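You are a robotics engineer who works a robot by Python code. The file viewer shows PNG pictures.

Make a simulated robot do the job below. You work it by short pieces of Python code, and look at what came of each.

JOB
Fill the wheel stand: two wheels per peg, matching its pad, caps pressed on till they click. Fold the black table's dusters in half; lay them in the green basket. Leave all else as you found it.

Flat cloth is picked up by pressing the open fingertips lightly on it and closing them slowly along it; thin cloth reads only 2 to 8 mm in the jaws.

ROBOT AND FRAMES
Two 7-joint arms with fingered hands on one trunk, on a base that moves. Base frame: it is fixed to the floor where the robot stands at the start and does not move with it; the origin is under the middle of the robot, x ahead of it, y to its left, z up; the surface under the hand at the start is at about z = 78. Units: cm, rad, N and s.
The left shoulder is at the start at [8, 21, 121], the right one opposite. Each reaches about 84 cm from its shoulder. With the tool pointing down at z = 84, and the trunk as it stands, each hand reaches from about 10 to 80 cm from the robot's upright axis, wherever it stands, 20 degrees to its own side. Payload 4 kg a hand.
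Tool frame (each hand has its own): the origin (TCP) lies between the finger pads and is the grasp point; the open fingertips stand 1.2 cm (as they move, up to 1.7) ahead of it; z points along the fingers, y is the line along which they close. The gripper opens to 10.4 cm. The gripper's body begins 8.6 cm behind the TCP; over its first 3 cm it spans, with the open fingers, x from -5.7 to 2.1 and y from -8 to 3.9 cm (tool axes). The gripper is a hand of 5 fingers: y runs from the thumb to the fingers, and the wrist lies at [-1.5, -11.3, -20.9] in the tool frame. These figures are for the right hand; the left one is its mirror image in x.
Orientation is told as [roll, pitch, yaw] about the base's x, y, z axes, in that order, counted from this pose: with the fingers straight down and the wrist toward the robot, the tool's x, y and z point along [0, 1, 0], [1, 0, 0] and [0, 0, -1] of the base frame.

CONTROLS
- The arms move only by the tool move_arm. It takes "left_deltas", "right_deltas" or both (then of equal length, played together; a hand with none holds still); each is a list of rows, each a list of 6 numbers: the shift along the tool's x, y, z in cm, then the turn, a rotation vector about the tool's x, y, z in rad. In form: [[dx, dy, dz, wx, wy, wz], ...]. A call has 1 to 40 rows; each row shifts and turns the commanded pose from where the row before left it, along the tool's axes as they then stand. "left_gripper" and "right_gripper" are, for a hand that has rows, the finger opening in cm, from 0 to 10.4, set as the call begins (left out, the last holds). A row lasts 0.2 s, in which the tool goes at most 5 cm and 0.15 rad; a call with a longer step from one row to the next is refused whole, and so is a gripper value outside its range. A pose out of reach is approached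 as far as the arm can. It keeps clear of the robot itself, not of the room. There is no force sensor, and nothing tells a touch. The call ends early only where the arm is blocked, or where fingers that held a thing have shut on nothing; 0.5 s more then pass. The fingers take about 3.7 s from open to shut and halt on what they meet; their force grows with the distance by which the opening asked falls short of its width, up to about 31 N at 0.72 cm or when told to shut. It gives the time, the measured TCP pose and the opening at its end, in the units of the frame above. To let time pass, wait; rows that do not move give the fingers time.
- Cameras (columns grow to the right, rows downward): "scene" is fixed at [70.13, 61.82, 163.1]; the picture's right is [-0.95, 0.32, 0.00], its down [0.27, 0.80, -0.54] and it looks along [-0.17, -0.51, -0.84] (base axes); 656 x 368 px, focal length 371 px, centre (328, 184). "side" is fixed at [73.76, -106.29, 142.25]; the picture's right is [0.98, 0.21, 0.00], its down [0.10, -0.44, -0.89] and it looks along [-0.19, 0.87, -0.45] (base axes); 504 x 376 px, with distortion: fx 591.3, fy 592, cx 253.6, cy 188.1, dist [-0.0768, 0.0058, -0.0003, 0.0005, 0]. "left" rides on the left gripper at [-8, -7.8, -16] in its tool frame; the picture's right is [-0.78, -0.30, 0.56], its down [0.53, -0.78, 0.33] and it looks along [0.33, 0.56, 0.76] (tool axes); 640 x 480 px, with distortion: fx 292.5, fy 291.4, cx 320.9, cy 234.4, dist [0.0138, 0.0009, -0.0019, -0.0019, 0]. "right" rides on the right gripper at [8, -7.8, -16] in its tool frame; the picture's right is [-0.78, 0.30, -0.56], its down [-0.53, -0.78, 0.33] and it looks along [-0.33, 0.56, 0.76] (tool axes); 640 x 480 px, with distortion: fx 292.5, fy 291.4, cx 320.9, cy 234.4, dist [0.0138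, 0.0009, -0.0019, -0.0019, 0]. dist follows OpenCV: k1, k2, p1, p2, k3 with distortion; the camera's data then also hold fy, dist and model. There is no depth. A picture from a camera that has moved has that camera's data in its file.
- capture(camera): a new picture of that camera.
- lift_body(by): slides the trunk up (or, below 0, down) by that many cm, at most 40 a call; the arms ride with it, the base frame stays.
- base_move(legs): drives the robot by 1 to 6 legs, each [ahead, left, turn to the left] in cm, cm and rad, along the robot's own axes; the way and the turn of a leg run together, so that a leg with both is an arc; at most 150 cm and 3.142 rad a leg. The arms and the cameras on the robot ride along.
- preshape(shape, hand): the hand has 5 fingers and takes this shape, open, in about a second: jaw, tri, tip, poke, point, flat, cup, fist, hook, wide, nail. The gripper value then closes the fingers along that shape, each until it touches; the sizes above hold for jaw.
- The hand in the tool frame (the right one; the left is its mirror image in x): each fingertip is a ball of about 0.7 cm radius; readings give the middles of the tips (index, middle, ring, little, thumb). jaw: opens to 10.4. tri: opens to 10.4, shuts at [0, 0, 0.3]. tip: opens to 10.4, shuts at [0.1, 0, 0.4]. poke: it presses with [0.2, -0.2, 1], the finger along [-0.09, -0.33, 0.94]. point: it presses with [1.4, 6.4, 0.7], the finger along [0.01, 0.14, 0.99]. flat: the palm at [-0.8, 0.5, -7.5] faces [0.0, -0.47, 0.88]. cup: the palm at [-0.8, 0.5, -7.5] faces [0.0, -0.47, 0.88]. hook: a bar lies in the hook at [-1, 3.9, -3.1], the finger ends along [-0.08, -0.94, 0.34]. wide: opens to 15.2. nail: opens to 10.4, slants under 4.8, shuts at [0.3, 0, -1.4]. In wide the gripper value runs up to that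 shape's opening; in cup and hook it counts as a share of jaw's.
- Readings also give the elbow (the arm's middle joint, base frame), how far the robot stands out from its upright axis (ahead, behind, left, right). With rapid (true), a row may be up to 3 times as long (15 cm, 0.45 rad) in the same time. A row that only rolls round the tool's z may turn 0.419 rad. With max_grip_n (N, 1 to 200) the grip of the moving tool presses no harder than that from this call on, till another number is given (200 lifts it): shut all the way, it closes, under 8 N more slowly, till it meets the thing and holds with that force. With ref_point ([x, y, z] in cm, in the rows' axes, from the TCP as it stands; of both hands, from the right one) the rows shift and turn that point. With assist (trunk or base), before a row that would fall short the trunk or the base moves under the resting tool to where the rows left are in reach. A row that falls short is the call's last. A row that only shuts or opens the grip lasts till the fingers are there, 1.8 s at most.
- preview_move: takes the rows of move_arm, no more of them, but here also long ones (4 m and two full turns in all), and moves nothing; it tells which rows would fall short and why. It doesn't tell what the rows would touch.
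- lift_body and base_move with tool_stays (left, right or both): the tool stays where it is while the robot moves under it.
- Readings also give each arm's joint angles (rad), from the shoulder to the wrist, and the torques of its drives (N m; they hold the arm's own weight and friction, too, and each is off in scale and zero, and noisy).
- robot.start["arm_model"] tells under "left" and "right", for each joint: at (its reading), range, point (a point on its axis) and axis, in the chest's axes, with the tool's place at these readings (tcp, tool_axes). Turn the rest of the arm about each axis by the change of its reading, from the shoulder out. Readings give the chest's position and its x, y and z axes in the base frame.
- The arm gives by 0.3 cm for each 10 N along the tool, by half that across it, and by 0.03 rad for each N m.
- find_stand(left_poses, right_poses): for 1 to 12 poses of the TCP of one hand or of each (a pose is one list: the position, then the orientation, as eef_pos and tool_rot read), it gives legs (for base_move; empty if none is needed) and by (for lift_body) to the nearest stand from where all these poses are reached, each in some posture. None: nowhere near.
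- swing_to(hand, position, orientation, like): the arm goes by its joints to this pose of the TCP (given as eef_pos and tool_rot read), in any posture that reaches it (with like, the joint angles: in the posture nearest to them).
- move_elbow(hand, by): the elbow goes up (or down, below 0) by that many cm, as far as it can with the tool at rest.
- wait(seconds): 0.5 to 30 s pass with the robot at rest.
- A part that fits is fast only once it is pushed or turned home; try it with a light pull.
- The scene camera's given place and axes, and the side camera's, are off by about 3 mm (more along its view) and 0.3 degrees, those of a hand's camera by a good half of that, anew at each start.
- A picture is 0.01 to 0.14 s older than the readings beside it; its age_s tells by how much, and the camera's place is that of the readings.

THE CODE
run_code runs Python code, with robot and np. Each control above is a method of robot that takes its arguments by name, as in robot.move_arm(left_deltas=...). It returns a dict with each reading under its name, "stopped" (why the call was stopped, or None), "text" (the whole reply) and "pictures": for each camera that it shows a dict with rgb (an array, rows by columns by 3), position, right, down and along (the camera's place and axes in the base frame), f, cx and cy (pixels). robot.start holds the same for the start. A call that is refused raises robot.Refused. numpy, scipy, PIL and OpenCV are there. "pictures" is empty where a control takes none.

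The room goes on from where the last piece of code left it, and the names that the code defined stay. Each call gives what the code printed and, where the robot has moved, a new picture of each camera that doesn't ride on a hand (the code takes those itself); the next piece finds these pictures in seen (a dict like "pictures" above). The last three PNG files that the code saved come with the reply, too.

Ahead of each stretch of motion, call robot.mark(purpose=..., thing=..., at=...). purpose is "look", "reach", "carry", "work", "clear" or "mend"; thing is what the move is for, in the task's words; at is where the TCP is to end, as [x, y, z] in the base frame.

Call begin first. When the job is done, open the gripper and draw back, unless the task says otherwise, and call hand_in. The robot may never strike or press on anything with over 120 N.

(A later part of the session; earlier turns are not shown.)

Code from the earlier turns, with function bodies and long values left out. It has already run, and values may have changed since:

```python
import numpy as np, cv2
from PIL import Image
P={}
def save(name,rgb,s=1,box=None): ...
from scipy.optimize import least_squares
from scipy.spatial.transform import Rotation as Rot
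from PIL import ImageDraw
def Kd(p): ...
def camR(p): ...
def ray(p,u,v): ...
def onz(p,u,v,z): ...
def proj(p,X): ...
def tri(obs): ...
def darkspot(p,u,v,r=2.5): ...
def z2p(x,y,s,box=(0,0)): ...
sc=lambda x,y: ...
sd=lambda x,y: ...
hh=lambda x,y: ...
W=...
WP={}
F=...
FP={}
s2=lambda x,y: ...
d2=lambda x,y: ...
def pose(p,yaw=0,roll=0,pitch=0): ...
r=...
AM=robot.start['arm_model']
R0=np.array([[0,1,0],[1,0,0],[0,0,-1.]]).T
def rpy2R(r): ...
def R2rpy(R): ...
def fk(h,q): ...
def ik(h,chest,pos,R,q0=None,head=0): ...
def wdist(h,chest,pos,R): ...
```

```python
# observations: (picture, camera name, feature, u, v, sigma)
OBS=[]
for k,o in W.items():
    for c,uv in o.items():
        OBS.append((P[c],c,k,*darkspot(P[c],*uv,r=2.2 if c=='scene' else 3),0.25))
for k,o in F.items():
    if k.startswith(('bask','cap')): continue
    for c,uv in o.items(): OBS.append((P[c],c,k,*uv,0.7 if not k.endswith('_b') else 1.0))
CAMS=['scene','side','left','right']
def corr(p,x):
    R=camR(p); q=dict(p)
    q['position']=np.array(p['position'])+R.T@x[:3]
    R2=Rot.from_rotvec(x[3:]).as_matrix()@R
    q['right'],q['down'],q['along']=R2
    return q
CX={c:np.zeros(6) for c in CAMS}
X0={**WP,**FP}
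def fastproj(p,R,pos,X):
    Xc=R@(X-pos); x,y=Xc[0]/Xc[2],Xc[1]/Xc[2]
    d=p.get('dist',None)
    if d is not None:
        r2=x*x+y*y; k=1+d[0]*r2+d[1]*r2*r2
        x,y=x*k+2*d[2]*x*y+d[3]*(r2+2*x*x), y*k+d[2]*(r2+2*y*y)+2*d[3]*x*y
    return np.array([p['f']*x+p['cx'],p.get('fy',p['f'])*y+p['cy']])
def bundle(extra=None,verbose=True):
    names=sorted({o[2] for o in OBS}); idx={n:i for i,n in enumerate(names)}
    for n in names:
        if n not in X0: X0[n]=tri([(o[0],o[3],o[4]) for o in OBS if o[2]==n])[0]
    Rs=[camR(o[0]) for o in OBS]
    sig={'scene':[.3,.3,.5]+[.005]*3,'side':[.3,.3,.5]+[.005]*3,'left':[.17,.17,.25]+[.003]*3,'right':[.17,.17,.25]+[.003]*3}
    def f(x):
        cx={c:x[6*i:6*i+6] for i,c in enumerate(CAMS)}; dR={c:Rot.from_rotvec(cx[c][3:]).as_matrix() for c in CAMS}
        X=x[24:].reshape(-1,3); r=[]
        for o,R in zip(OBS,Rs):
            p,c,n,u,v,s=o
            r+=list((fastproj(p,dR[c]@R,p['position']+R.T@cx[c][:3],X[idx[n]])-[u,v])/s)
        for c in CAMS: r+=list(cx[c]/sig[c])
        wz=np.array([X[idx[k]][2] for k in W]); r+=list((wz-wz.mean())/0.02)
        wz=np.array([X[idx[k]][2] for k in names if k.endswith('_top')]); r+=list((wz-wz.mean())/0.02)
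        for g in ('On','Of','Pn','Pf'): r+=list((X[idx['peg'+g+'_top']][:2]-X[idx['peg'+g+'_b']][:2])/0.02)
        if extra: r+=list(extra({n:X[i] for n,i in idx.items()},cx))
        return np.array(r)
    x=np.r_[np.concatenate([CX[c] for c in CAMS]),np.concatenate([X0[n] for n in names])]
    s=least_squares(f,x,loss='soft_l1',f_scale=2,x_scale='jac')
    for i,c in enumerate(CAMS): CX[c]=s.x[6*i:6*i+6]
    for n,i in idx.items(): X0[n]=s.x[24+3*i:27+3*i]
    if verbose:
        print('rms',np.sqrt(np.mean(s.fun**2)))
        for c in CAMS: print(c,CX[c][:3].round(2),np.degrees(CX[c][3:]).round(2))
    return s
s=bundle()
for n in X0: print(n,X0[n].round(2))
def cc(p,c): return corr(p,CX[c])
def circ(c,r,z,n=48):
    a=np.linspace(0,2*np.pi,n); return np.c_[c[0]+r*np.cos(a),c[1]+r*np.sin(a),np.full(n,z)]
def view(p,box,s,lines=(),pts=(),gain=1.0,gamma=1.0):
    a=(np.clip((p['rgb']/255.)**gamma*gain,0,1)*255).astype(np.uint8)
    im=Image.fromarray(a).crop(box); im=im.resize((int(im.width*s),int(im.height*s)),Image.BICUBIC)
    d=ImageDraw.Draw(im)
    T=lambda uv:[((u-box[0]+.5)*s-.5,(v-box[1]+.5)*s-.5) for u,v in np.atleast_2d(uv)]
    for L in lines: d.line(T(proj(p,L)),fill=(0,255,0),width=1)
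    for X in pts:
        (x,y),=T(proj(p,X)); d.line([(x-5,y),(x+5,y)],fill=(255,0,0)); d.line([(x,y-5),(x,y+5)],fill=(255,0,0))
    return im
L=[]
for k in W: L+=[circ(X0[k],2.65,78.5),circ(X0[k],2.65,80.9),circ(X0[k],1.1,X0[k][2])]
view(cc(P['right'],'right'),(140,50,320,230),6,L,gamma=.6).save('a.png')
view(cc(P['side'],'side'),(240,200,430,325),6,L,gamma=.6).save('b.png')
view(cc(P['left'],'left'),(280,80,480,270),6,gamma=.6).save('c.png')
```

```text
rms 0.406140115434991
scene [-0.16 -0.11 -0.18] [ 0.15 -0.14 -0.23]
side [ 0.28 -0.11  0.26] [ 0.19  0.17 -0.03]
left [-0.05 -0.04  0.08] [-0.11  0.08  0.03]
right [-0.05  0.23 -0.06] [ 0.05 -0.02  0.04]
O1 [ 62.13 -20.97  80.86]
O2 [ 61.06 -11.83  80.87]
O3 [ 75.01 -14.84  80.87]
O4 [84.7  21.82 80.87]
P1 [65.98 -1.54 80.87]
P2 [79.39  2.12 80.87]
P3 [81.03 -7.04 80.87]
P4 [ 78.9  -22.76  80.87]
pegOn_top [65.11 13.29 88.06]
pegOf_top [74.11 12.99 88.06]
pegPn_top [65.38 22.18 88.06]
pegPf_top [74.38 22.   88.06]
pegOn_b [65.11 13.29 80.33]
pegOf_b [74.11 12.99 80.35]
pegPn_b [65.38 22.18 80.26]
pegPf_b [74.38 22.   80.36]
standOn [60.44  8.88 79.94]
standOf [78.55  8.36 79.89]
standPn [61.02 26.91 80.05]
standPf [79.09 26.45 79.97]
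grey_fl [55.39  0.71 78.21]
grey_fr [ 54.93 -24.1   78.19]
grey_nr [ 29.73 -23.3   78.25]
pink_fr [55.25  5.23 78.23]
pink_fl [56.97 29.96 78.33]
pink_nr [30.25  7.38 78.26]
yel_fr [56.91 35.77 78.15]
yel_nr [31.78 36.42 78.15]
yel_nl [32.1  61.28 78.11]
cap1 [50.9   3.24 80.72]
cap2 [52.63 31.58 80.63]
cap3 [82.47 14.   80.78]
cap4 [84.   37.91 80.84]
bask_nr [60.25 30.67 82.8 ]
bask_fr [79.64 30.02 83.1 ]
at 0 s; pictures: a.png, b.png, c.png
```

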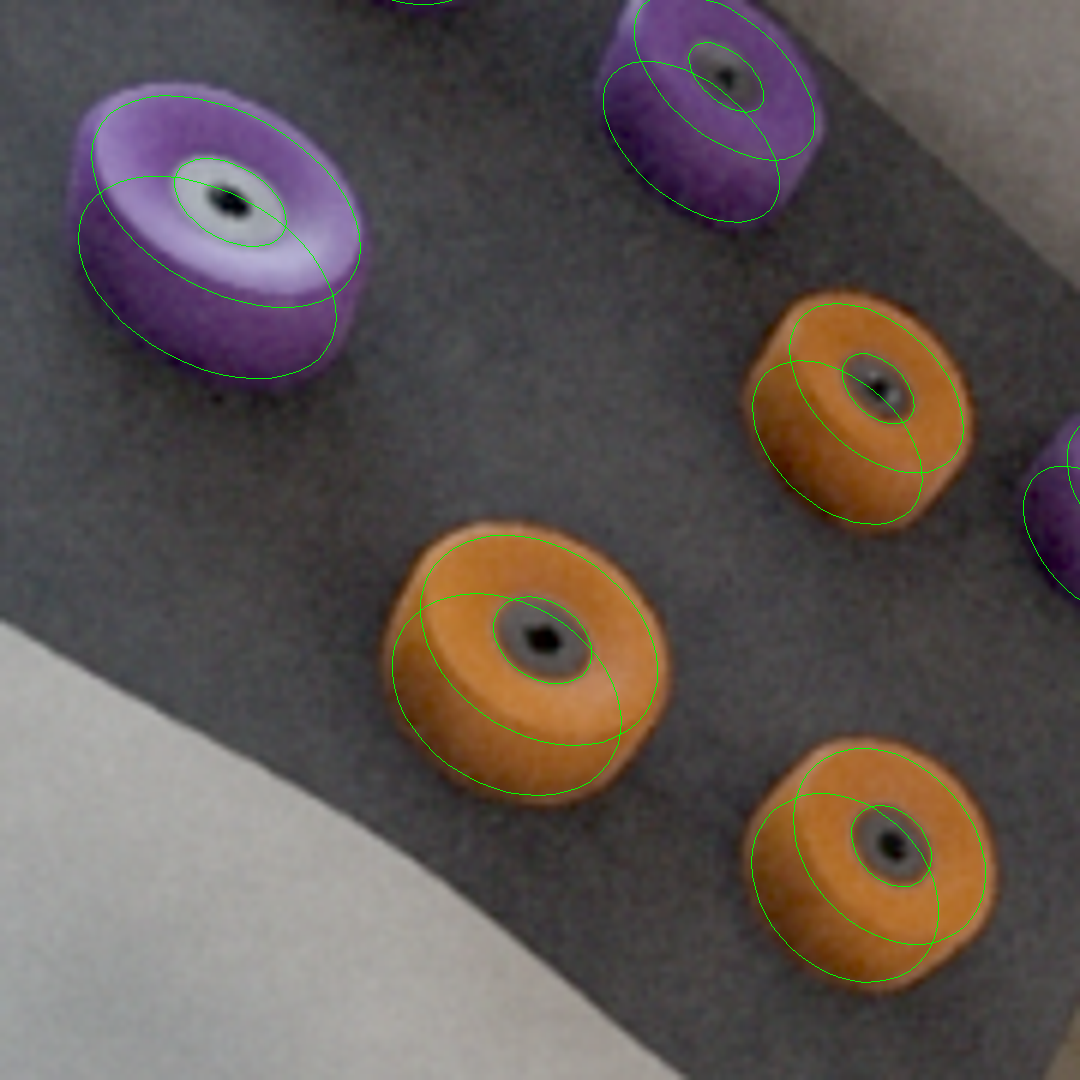

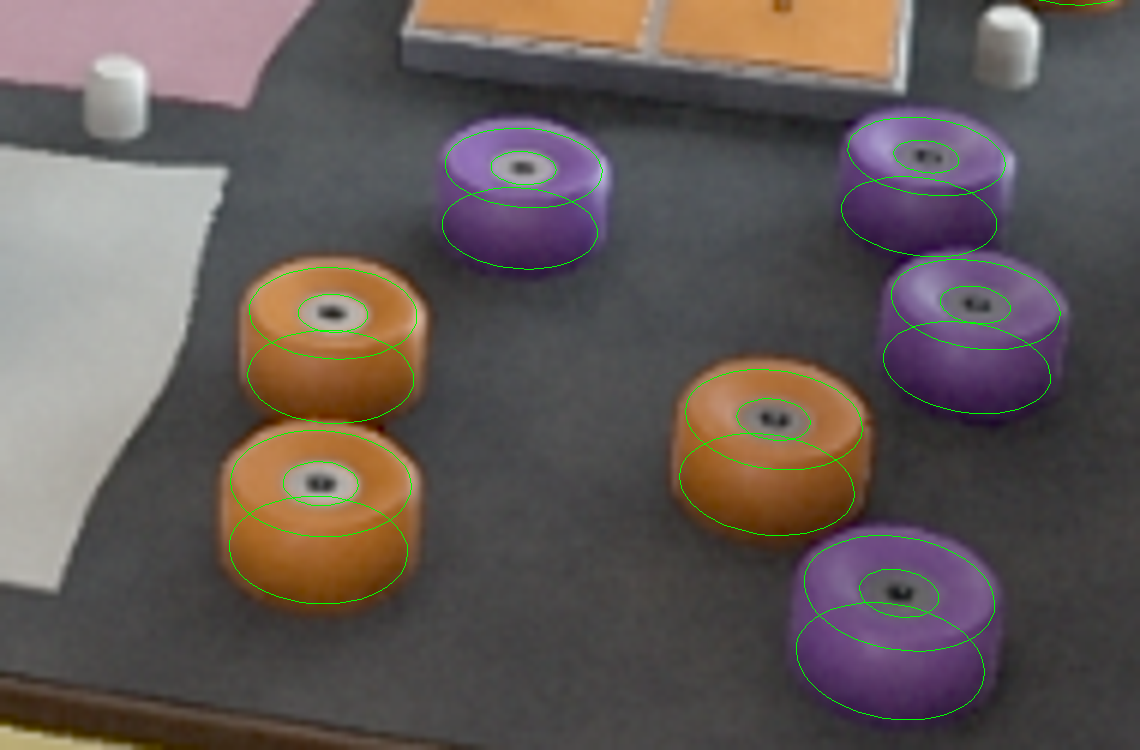

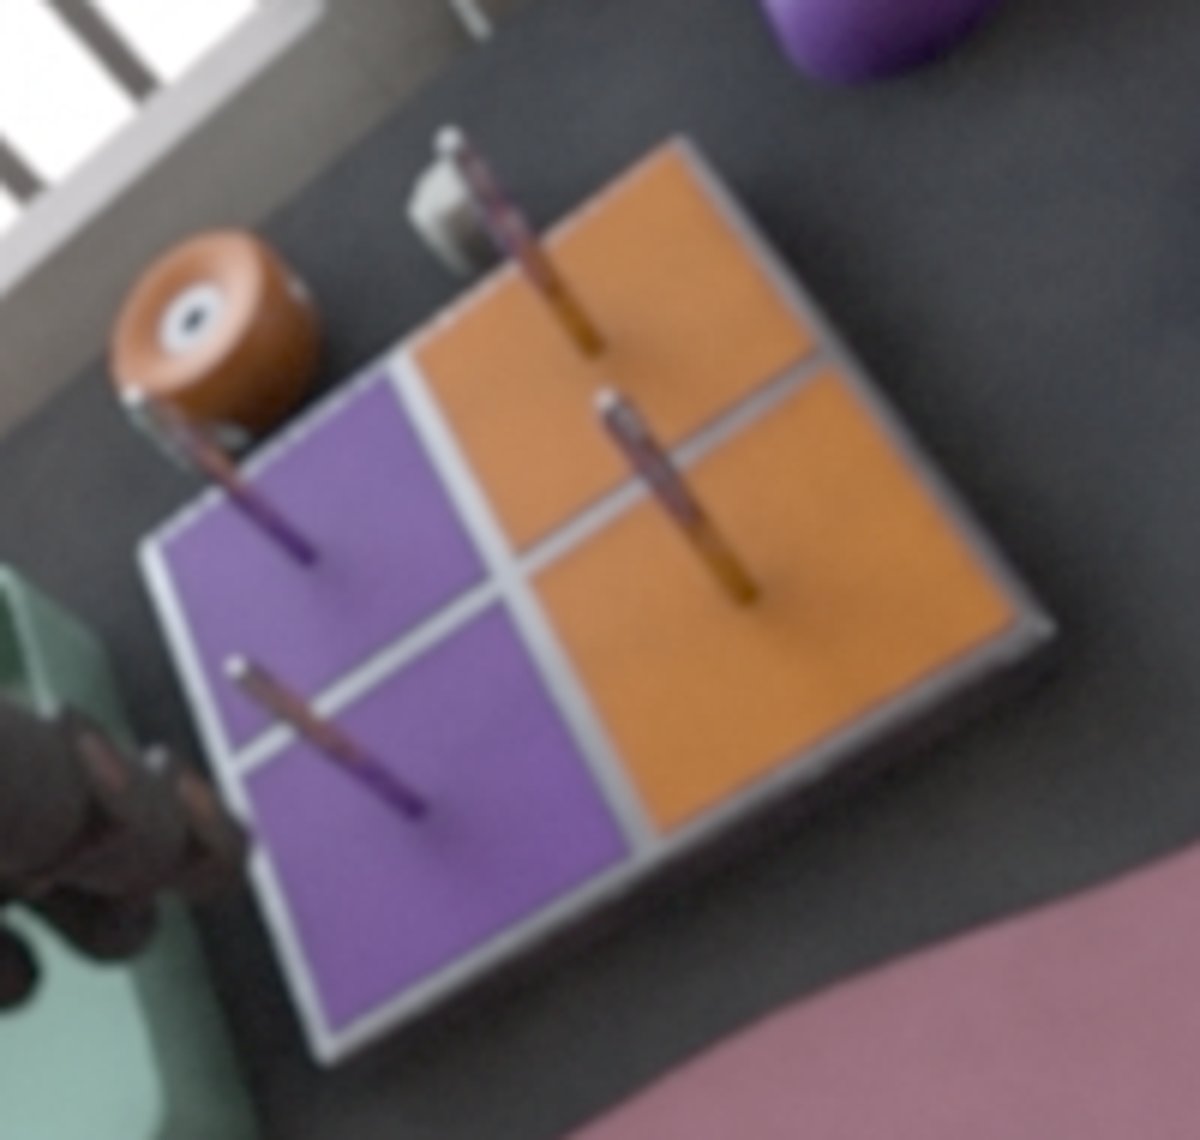

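```python
ST=dict(robot.start)
def upd(r):
    for k,v in r.items():
        if k not in('pictures','text'): ST[k]=v
    if r.get('stopped'): print('STOPPED:',r['stopped'])
    return r
def cur(h): return np.array(ST[h+'_eef_pos'],float), rpy2R(ST[h+'_tool_rot'])
def show(h): print(h,ST[h+'_eef_pos'],ST[h+'_tool_rot'],'gap',ST[h+'_finger_gap'],'elbow',ST[h+'_elbow'],'t',ST['clock'])
def Y(yaw,roll=0,pitch=0): return rpy2R([roll,pitch,yaw])
from scipy.spatial.transform import Slerp
def path(start,wps,v=4.0,w=0.13,blend=4.0,acc=1.6,vend=0.8,n=None):
    """absolute poses, one per row, along a rounded polyline"""
    Ps=[np.array(start[0],float)]+[np.array(x[0],float) for x in wps]
    Rs=[start[1]]
    for x in wps: Rs.append(Rs[-1] if x[1] is None else x[1])
    sl=Slerp(np.arange(len(Rs)),Rot.from_matrix(np.array(Rs)))
    N=len(Ps)-1; pts=[];us=[]
    Ls=[max(np.linalg.norm(Ps[i+1]-Ps[i]),1e-6) for i in range(N)]
    b=[0]+[min(blend,Ls[i-1]*.5,Ls[i]*.5) for i in range(1,N)]+[0]
    for i in range(N):
        a0,a1=b[i]/Ls[i],1-b[i+1]/Ls[i]
        for t in np.linspace(a0,a1,40): pts.append(Ps[i]+t*(Ps[i+1]-Ps[i])); us.append(i+t)
        if i<N-1:
            A=pts[-1]; t2=b[i+1]/Ls[i+1]; C=Ps[i+1]+t2*(Ps[i+2]-Ps[i+1])
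            for t in np.linspace(0,1,22)[1:-1]:
                pts.append((1-t)**2*A+2*t*(1-t)*Ps[i+1]+t*t*C); us.append((1-t)**2*(i+a1)+2*t*(1-t)*(i+1)+t*t*(i+1+t2))
    pts=np.array(pts); us=np.clip(us,0,N); RR=sl(us)
    ds=np.maximum(np.linalg.norm(np.diff(pts,axis=0),axis=1),(RR[1:]*RR[:-1].inv()).magnitude()*v/w)+1e-9
    S=np.r_[0,np.cumsum(ds)]; Lt=S[-1]
    sm=(S[1:]+S[:-1])/2
    vel=np.minimum(v,np.minimum(np.sqrt(vend**2+2*acc*sm),np.sqrt(vend**2+2*acc*(Lt-sm))))
    T=np.r_[0,np.cumsum(ds/vel)]
    n=max(n or 1,int(np.ceil(T[-1])))
    tt=np.linspace(0,T[-1],n+1)[1:]
    return [(np.array([np.interp(t,T,pts[:,k]) for k in range(3)]),sl(np.interp(t,T,us)).as_matrix()) for t in tt]
def torows(start,poses):
    p,R=start; rows=[]
    for q,Q in poses:
        rows.append([float(x) for x in np.r_[R.T@(q-p),Rot.from_matrix(R.T@Q).as_rotvec()]]); p,R=q,Q
    return rows
def plan(h,wps,**k): return torows(cur(h),path(cur(h),wps,**k))
def go(h,wps,grip=None,force=None,hold=0,**k):
    rows=plan(h,wps,**k)+[[0.]*6]*hold
    a={h+'_deltas':rows}
    if grip is not None: a[h+'_gripper']=grip
    if force is not None: a['max_grip_n']=force
    r=upd(robot.move_arm(**a)); show(h); return r
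def go2(wl,wr,gl=None,gr=None,force=None,**k):
    n=max(len(plan('left',wl,**k)),len(plan('right',wr,**k)))
    a=dict(left_deltas=plan('left',wl,n=n,**k),right_deltas=plan('right',wr,n=n,**k))
    if gl is not None: a['left_gripper']=gl
    if gr is not None: a['right_gripper']=gr
    if force is not None: a['max_grip_n']=force
    r=upd(robot.move_arm(**a)); show('left'); show('right'); return r
def pre(h,wps,**k):
    r=robot.preview_move(**{h+'_deltas':plan(h,wps,**k)}); print(r['text']); return r
def grip(h,g,force=None,n=1):
    a={h+'_deltas':[[0.]*6]*n,h+'_gripper':g}
    if force is not None: a['max_grip_n']=force
    r=upd(robot.move_arm(**a)); show(h); print('  tips',ST[h+'_fingertips']); return r
def cap(c):
    return robot.capture(camera=c)['pictures'][c]
robot.mark(purpose='reach',thing='orange wheel',at=[84.7,21.8,79.9])
upd(robot.preshape(shape='tri',hand='left')); upd(robot.preshape(shape='tri',hand='right'))
r=upd(robot.base_move(legs=[[16,10,0]]))
print(r['text'])
L1=cap('left');R1=cap('right')
view(cc(L1,'left'),(0,0,640,480),2,pts=[X0[k] for k in X0 if k[0] in 'OPp' and np.dot(X0[k]-L1['position'],L1['along'])>5],gamma=.7).save('a.png')
view(cc(R1,'right'),(0,0,640,480),2,pts=[X0[k] for k in X0 if k[0] in 'OPp' and np.dot(X0[k]-R1['position'],R1['along'])>5],gamma=.7).save('b.png')
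```

```text
clock: 4.0
left_eef_pos: [64.44, 31.03, 97.7]
left_tool_rot: [-0.004, 0.0, -0.002]
left_finger_gap: 10.18
left_shape: tri
left_fingertips: [[-0.87, 5.79, 0.27], [0.83, 5.93, 0.39], [2.54, -0.71, -5.56], [3.75, -0.77, -6.1], [0.01, -5.97, 0.15]]
left_joint angles: [0.834, 0.754, -0.995, 2.0, 0.48, -1.712, 0.48]
left_joint torques: [0.37, 7.54, 2.85, 3.46, -0.38, 0.63, 0.02]
left_elbow: [36.0, 46.9, 98.4]
right_eef_pos: [58.45, -11.55, 98.31]
right_tool_rot: [-0.002, 0.005, 0.002]
right_finger_gap: 10.22
right_shape: tri
right_fingertips: [[0.91, 5.82, 0.39], [-0.9, 5.84, 0.37], [-2.53, -0.67, -5.64], [-3.76, -0.78, -6.24], [-0.05, -6.02, 0.13]]
right_joint angles: [-0.969, 1.005, 1.349, 2.218, -0.637, -1.703, -0.913]
right_joint torques: [0.18, 8.22, -3.41, 3.56, 0.77, 0.5, 0.01]
right_elbow: [36.5, 10.9, 104.6]
trunk travel left (down, up): [-58.5, 25.5]
robot x, y, heading: [15.76, 10.37, 0.002]
stands out: [56.0, 27.0, 44.0, 30.0]
chest position: [16.21, 10.25, 121.03]
chest axes: [[1.0, 0.0, -0.0022], [0.0, 1.0, -0.0008], [0.0022, 0.0008, 1.0]]
at 4 s; pictures: scene, side, a.png, b.png
```

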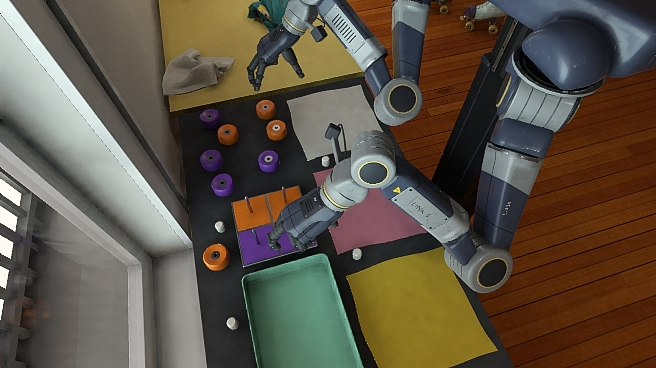

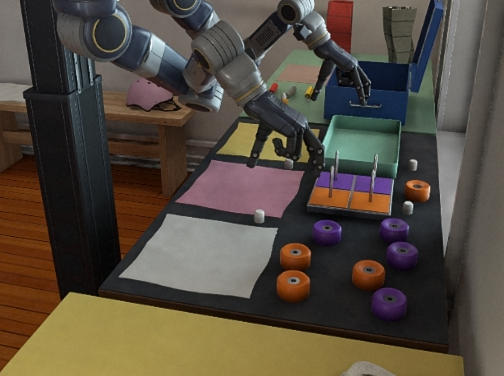

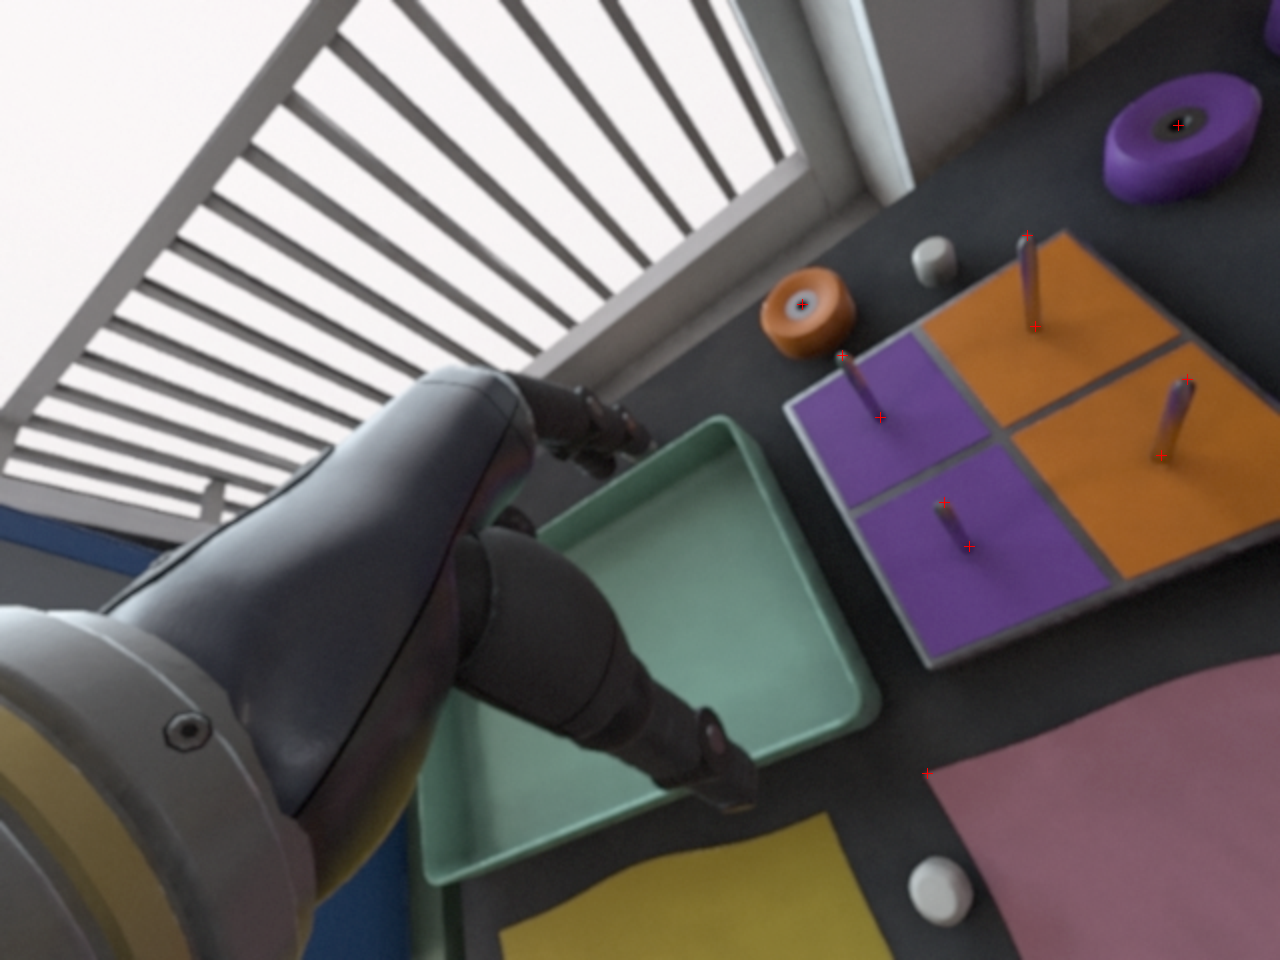

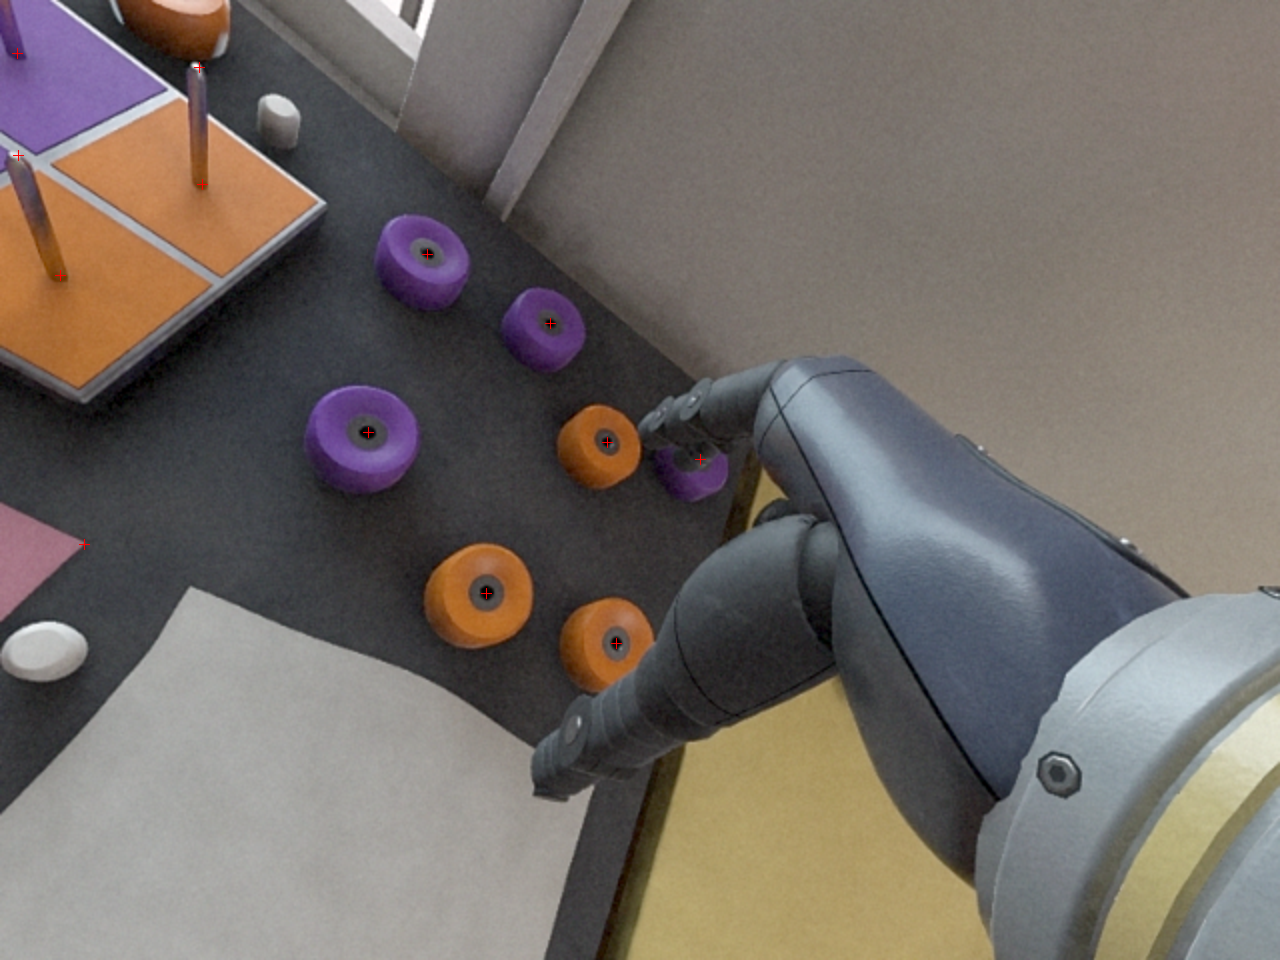

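```python
def addw(p,c,names,r=3):
    for k in names:
        u,v=proj(cc(p,c),X0[k]); u2,v2=darkspot(p,u,v,r=r); print(k,round(u2-u,2),round(v2-v,2)); OBS.append((p,c,k,u2,v2,0.25))
addw(L1,'left',['O4']); addw(R1,'right',['O1','O2','O3','P1','P2','P3'])
def vline(obs):
    A=[];b=[]
    for p,uv in obs:
        o,r=ray(p,*uv); n=np.array([-r[1],r[0]]); n/=np.linalg.norm(n); A.append(n); b.append(n@o[:2])
    x=np.linalg.lstsq(np.array(A),np.array(b),rcond=None)[0]; return x,(np.array(A)@x-b).round(2)
print('recess edge',vline([(cc(L1,'left'),hh(914,186)),(cc(L1,'left'),hh(860,5)),(cc(R1,'right'),hh(398,128)),(cc(P['scene'],'scene'),s2(384,490)),(cc(P['scene'],'scene'),s2(10,5)),(cc(P['left'],'left'),hh(722,171))]))
print('trim',vline([(cc(L1,'left'),hh(1030,103)),(cc(R1,'right'),hh(484,200)),(cc(P['left'],'left'),hh(797,103))]))
def strip(p,c,Xs,half=14,s=10,gamma=.7,lines=None):
    ims=[]
    for X in Xs:
        u,v=proj(cc(p,c),X); u,v=int(round(u)),int(round(v))
        ims.append(view(cc(p,c),(u-half,v-half,u+half,v+half),s,pts=[X],lines=lines(X) if lines else (),gamma=gamma))
    o=Image.new('RGB',(sum(i.width for i in ims),ims[0].height)); x=0
    for i in ims: o.paste(i,(x,0)); x+=i.width
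    return o
def vstack(ims):
    o=Image.new('RGB',(max(i.width for i in ims),sum(i.height for i in ims))); y=0
    for i in ims: o.paste(i,(0,y)); y+=i.height
    return o
G=['On','Of','Pn','Pf']
tops=[X0['peg'+g+'_top'] for g in G]; bots=[X0['peg'+g+'_b'] for g in G]
ln=lambda X:[circ(X,.35,X[2]-.5 if X[2]>85 else 80.15)]
vstack([strip(L1,'left',tops,lines=ln),strip(L1,'left',bots,lines=ln),strip(R1,'right',tops[:2]+bots[:2],lines=ln),strip(P['side'],'side',tops,lines=ln)]).save('a.png')
```

```text
O4 -0.33 0.21
O1 -0.14 -0.93
O2 -0.39 -1.63
O3 -0.35 -0.44
P1 -2.67 -0.05
P2 0.03 -0.68
P3 -0.23 -0.53
recess edge (array([92.50815985, 10.34203005]), array([ 0.14,  0.  , -0.15, -0.02, -0.09,  0.06]))
trim (array([91.07430234,  2.21550674]), array([-0.04, -0.04,  0.08]))
at 4 s; pictures: a.png
```

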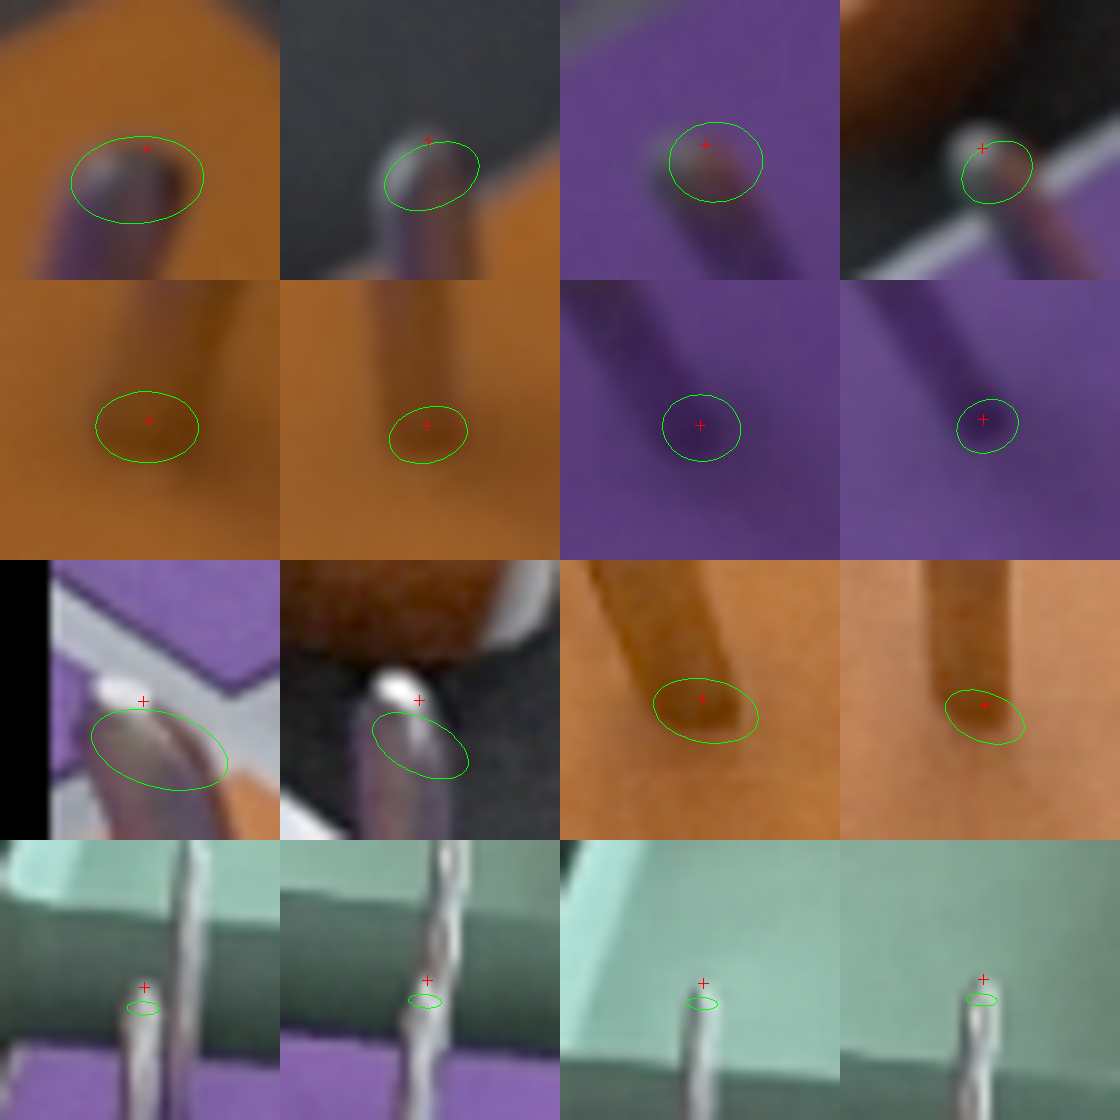

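```python
from scipy.ndimage import map_coordinates, gaussian_filter
from scipy.optimize import minimize
def samp(img,uv): return np.stack([map_coordinates(img[...,k],[uv[:,1],uv[:,0]],order=3,prefilter=False,mode='nearest') for k in range(img.shape[2])],-1)
def ringfit(p,X,Rz=None,rad=1.1,rng=0.35):
    """centre of the grey bearing, from the colour edge round it; X guess; plane through X"""
    a=p['rgb'].astype(float); s=a.sum(2,keepdims=True)+30
    ch=(a+10)/s
    if Rz is None: e1,e2=np.array([1,0,0.]),np.array([0,1,0.])
    else: e1,e2=Rz[:,0],Rz[:,1]
    X=np.array(X,float); ang=np.linspace(0,2*np.pi,48,endpoint=False); D=np.outer(np.cos(ang),e1)+np.outer(np.sin(ang),e2)
    rr=np.linspace(rad-rng,rad+rng,29)
    for it in range(4):
        pts=(X+D[:,None,:]*rr[None,:,None]).reshape(-1,3)
        v=samp(ch,proj(p,pts)).reshape(48,29,3)
        sat=np.linalg.norm(v-1/3,axis=2)
        lo=sat[:,:5].mean(1);hi=sat[:,-5:].mean(1); ok=(hi-lo)>0.4*np.median(hi-lo)
        fr=np.clip((sat-lo[:,None])/(hi-lo+1e-9)[:,None],0,1)
        re=rr[-1]-fr.mean(1)*(rr[-1]-rr[0])
        A=np.c_[np.cos(ang),np.sin(ang),np.ones(48)]
        s_=least_squares(lambda x:(A@x-re)[ok],[0,0,rad],loss='soft_l1',f_scale=.03); x=s_.x
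        X=X+x[0]*e1+x[1]*e2
    return X,x[2],np.std(s_.fun),ok.sum()
def holefit(p,X,Rz=None,rad=.4):
    g=p['rgb'].astype(float).mean(2,keepdims=True)
    if Rz is None: e1,e2=np.array([1,0,0.]),np.array([0,1,0.])
    else: e1,e2=Rz[:,0],Rz[:,1]
    X=np.array(X,float); t=np.linspace(-.75,.75,41); a,b=[m.ravel() for m in np.meshgrid(t,t)]; m=a*a+b*b<.75**2; a,b=a[m],b[m]
    for it in range(5):
        v=samp(g,proj(p,X+np.outer(a,e1)+np.outer(b,e2)))[:,0]
        lo=np.percentile(v,5); hi=np.median(v[a*a+b*b>.6**2]); w=np.clip((hi*.6+lo*.4-v)/(.25*(hi-lo)+1e-6),0,1)
        X=X+(w@a)/w.sum()*e1+(w@b)/w.sum()*e2
    return X,np.sqrt(w.sum()*(t[1]-t[0])**2/np.pi)
OBS=[o for o in OBS if not (o[0] is R1 or o[0] is L1) and not (o[1] in('left','right') and o[2] in W)]
def addw(p,c,names):
    q=cc(p,c)
    for k in names:
        X,r,sd_,n=ringfit(q,X0[k]); H,hr=holefit(q,X); print(c,k,(X-X0[k]).round(2)[:2],'r',round(r,2),round(sd_,3),n,'hole',(H-X0[k]).round(2)[:2],round(hr,2))
        OBS.append((p,c,k,*proj(q,(X+H)/2),0.3))
addw(P['left'],'left',['O4','P1','P2','P3']); addw(P['right'],'right',['O1','O2','O3','P1','P2','P3','P4'])
addw(L1,'left',['O4','P2']); addw(R1,'right',['O1','O2','O3','P1','P2','P3'])
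```

```text
left O4 [0.06 0.03] r 1.16 0.01 48 hole [-0.02  0.  ] 0.39
left P1 [ 0.06 -0.03] r 1.04 0.007 48 hole [ 0.   -0.01] 0.37
left P2 [ 0.19 -0.03] r 1.06 0.009 48 hole [-0.1   0.05] 0.38
left P3 [ 0.14 -0.09] r 1.07 0.014 48 hole [-0.06  0.05] 0.33
right O1 [0.04 0.04] r 1.04 0.013 48 hole [0. 0.] 0.39
right O2 [0.1  0.09] r 1.04 0.019 48 hole [0.01 0.01] 0.38
right O3 [0.09 0.08] r 1.05 0.014 48 hole [-0.05  0.03] 0.35
right P1 [0.04 0.1 ] r 1.11 0.018 39 hole [-0.01  0.04] 0.4
right P2 [0.14 0.14] r 1.1 0.015 48 hole [-0.01  0.02] 0.4
right P3 [0.1 0.1] r 1.08 0.011 48 hole [-0.05  0.01] 0.33
right P4 [0.04 0.05] r 1.07 0.023 48 hole [0.02 0.02] 0.36
left O4 [0.08 0.08] r 1.14 0.006 48 hole [0.   0.04] 0.37
left P2 [ 0.12 -0.04] r 1.05 0.006 48 hole [0.14 0.04] 0.35
right O1 [ 0.   -0.01] r 1.06 0.016 48 hole [0.05 0.06] 0.4
right O2 [0.03 0.  ] r 1.04 0.017 48 hole [0.05 0.02] 0.41
right O3 [0.01 0.01] r 1.04 0.014 48 hole [0.03 0.09] 0.36
right P1 [0.04 0.1 ] r 1.05 0.014 48 hole [-0.01  0.04] 0.42
right P2 [0.15 0.16] r 1.08 0.015 48 hole [0.09 0.07] 0.41
right P3 [0.13 0.09] r 1.07 0.011 48 hole [0.05 0.03] 0.39
at 4 s; pictures: none, as the robot has not moved
```

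```python
OBS=[o for o in OBS if not (o[1] in('left','right') and o[2] in W)]
def addw(p,c,names,verbose=False):
    q=cc(p,c)
    for k in names:
        X,r,sd_,n=ringfit(q,X0[k]); H,hr=holefit(q,X)
        if verbose: print(c,k,(X-X0[k]).round(2)[:2],'r',round(r,2),'hole',(H-X0[k]).round(2)[:2],round(hr,2))
        OBS.append((p,c,k,*proj(q,.25*X+.75*H),0.35))
addw(P['left'],'left',['O4','P1','P2','P3']); addw(P['right'],'right',['O1','O2','O3','P1','P2','P3','P4'])
addw(L1,'left',['O4','P2']); addw(R1,'right',['O1','O2','O3','P1','P2','P3'])
def off(p,c,k,dx,dy,sg=.5):
    u,v=proj(cc(p,c),X0[k]); OBS.append((p,c,k,round(u)+dx,round(v)+dy,sg))
# tips read from the enlarged strips (strip pixel -> offset from crop centre)
so=lambda x,y:(((x%280)+.5)/10-.5-14,((y%280)+.5)/10-.5-14)
for p,c,k,xy in [(R1,'right','pegOn_top',(122,691)),(R1,'right','pegOf_top',(397,687)),(L1,'left','pegOf_top',(424,145)),(L1,'left','pegPf_top',(973,143)),(L1,'left','pegOn_top',(135,165)),(L1,'left','pegPn_top',(688,158))]:
    off(p,c,k,*so(*xy),sg=.5 if c=='right' else .9)
s=bundle()
for n in X0:
    if n in W or n.startswith('peg'): print(n,X0[n].round(2))
w=X0['O4']; Rg=Y(-0.15)
wps=[([w[0],w[1],93.5],Rg),([w[0],w[1],80.4],Rg)]
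pre('left',wps)
```

```text
rms 0.43592488007844077
scene [-0.09 -0.01 -0.42] [ 0.14 -0.1  -0.21]
side [ 0.34 -0.03 -0.02] [0.18 0.19 0.02]
left [-0.08 -0.01  0.06] [-0.09  0.11  0.07]
right [-0.02  0.27 -0.01] [ 0.02 -0.02  0.04]
O1 [ 62.22 -21.01  80.8 ]
O2 [ 61.13 -11.86  80.8 ]
O3 [ 75.12 -14.86  80.8 ]
O4 [84.81 21.93 80.8 ]
P1 [66.04 -1.53 80.8 ]
P2 [79.53  2.16 80.8 ]
P3 [81.15 -7.04 80.8 ]
P4 [ 79.02 -22.81  80.8 ]
pegOn_top [65.13 13.38 88.01]
pegOf_top [74.13 13.11 88.02]
pegPn_top [65.4  22.32 88.01]
pegPf_top [74.48 22.09 88.01]
pegOn_b [65.13 13.37 80.28]
pegOf_b [74.13 13.11 80.31]
pegPn_b [65.4  22.32 80.18]
pegPf_b [74.48 22.09 80.27]
every row is in reach
left fingertips at the last pose, as now bent (base frame): [[90.3, 20.1, 80.1], [90.7, 21.9, 80.0], [84.4, 24.5, 86.0], [84.5, 25.7, 86.6], [78.8, 22.8, 80.2]]
at 4 s; pictures: scene, side
```

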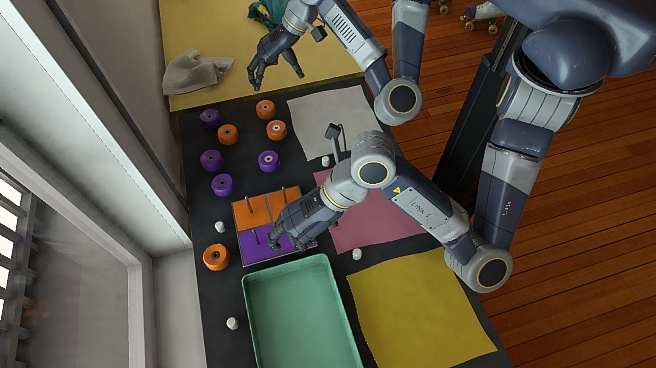

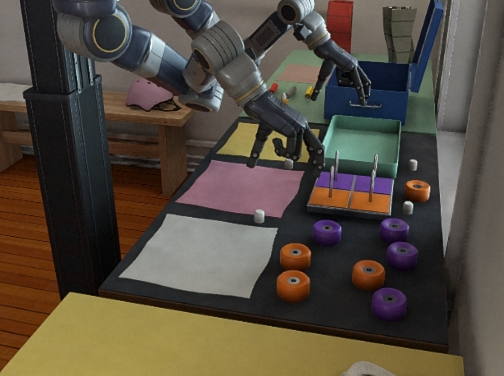

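```python
robot.mark(purpose='reach',thing='orange wheel',at=[w[0],w[1],80.4])
go('left',[([w[0],w[1],94],Rg),([w[0],w[1],84.0],Rg)],grip=7.6)
print(ST['left_fingertips'],ST['left_joint angles'],ST['chest position'])
L2=cap('left')
q=cc(L2,'left')
print(holefit(q,X0['O4']),ringfit(q,X0['O4']))
view(q,(0,0,640,480),2,pts=[X0['O4'],X0['pegOf_top'],X0['pegOf_b'],X0['pegPf_top'],X0['pegPf_b']],lines=[circ(w,3,80.5),circ(w,3,78.6)],gamma=.7).save('a.png')
```

```text
left [84.7, 21.89, 84.05] [-0.002, 0.002, -0.15] gap 7.6 elbow [46.8, 38.7, 103.0] t 6.9
[[-0.93, 4.53, 0.38], [0.96, 4.54, 0.42], [2.47, -0.66, -5.57], [3.74, -0.76, -6.21], [-0.02, -4.63, 0.26]] [0.253, 0.965, -0.939, 0.895, 0.525, -0.974, 0.339] [16.28, 10.2, 121.08]
(array([84.72936409, 21.98759615, 80.79969121]), np.float64(0.4170914999640907)) (array([84.84772635, 22.03619433, 80.79969121]), np.float64(1.1278650076124799), np.float64(0.005933170742835432), np.int64(48))
at 7 s; pictures: scene, side, a.png
```

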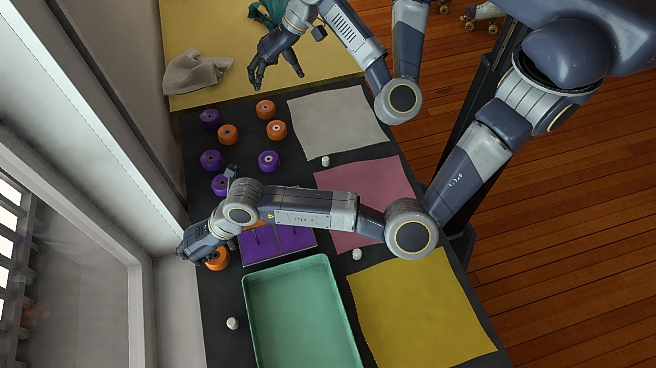

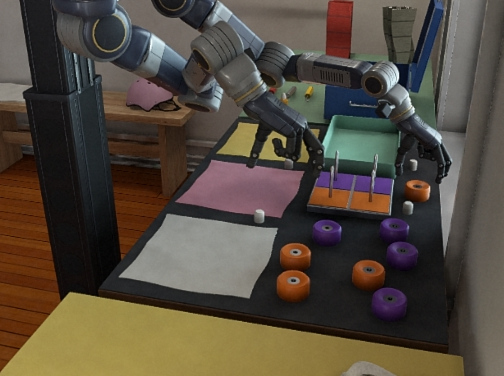

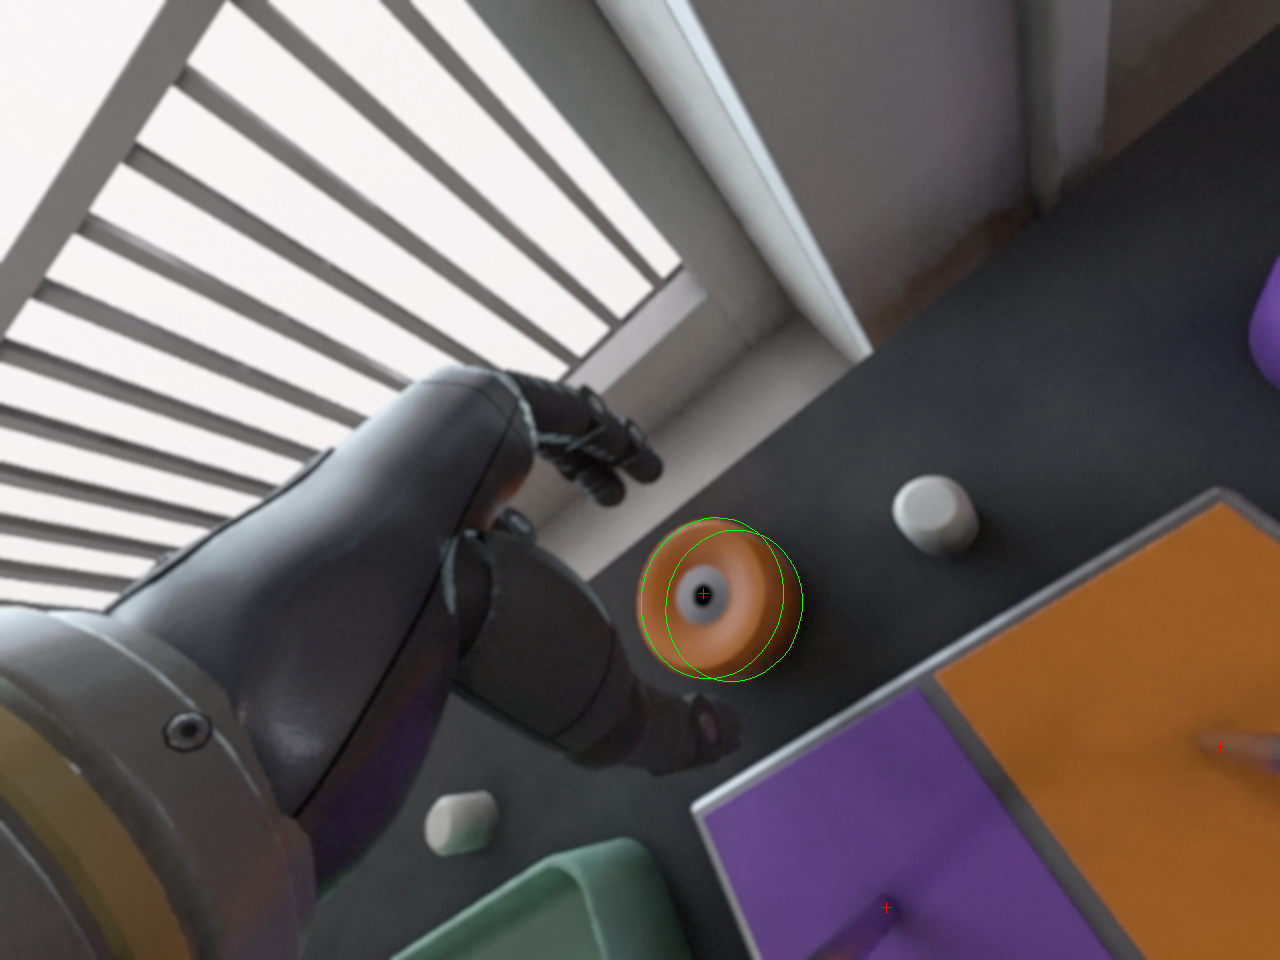

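```python
go('left',[([84.8,21.98,80.0],Rg)])
grip('left',0,force=14)
L3=cap('left'); q=cc(L3,'left')
print(holefit(q,X0['O4']),ringfit(q,X0['O4']))
view(q,(200,150,500,450),4,pts=[X0['O4']],lines=[circ(w,3,80.5),circ(w,3,78.6)],gamma=.7).save('a.png')
```

```text
left [84.85, 21.99, 80.02] [-0.002, 0.002, -0.15] gap 7.6 elbow [46.4, 37.8, 102.2] t 7.9
left [84.83, 22.0, 80.03] [0.007, 0.002, -0.15] gap 4.9 elbow [46.4, 37.8, 102.2] t 9.8
  tips [[-0.94, 3.08, 0.42], [0.92, 3.1, 0.46], [2.47, -0.62, -6.0], [3.6, -0.65, -6.5], [-0.03, -3.49, 0.31]]
(array([84.59199237, 22.07743605, 80.79969121]), np.float64(0.44187097187860874)) (array([84.82602083, 22.0546919 , 80.79969121]), np.float64(1.1164141258649032), np.float64(0.0069979790302673005), np.int64(48))
at 10 s; pictures: scene, side, a.png
```

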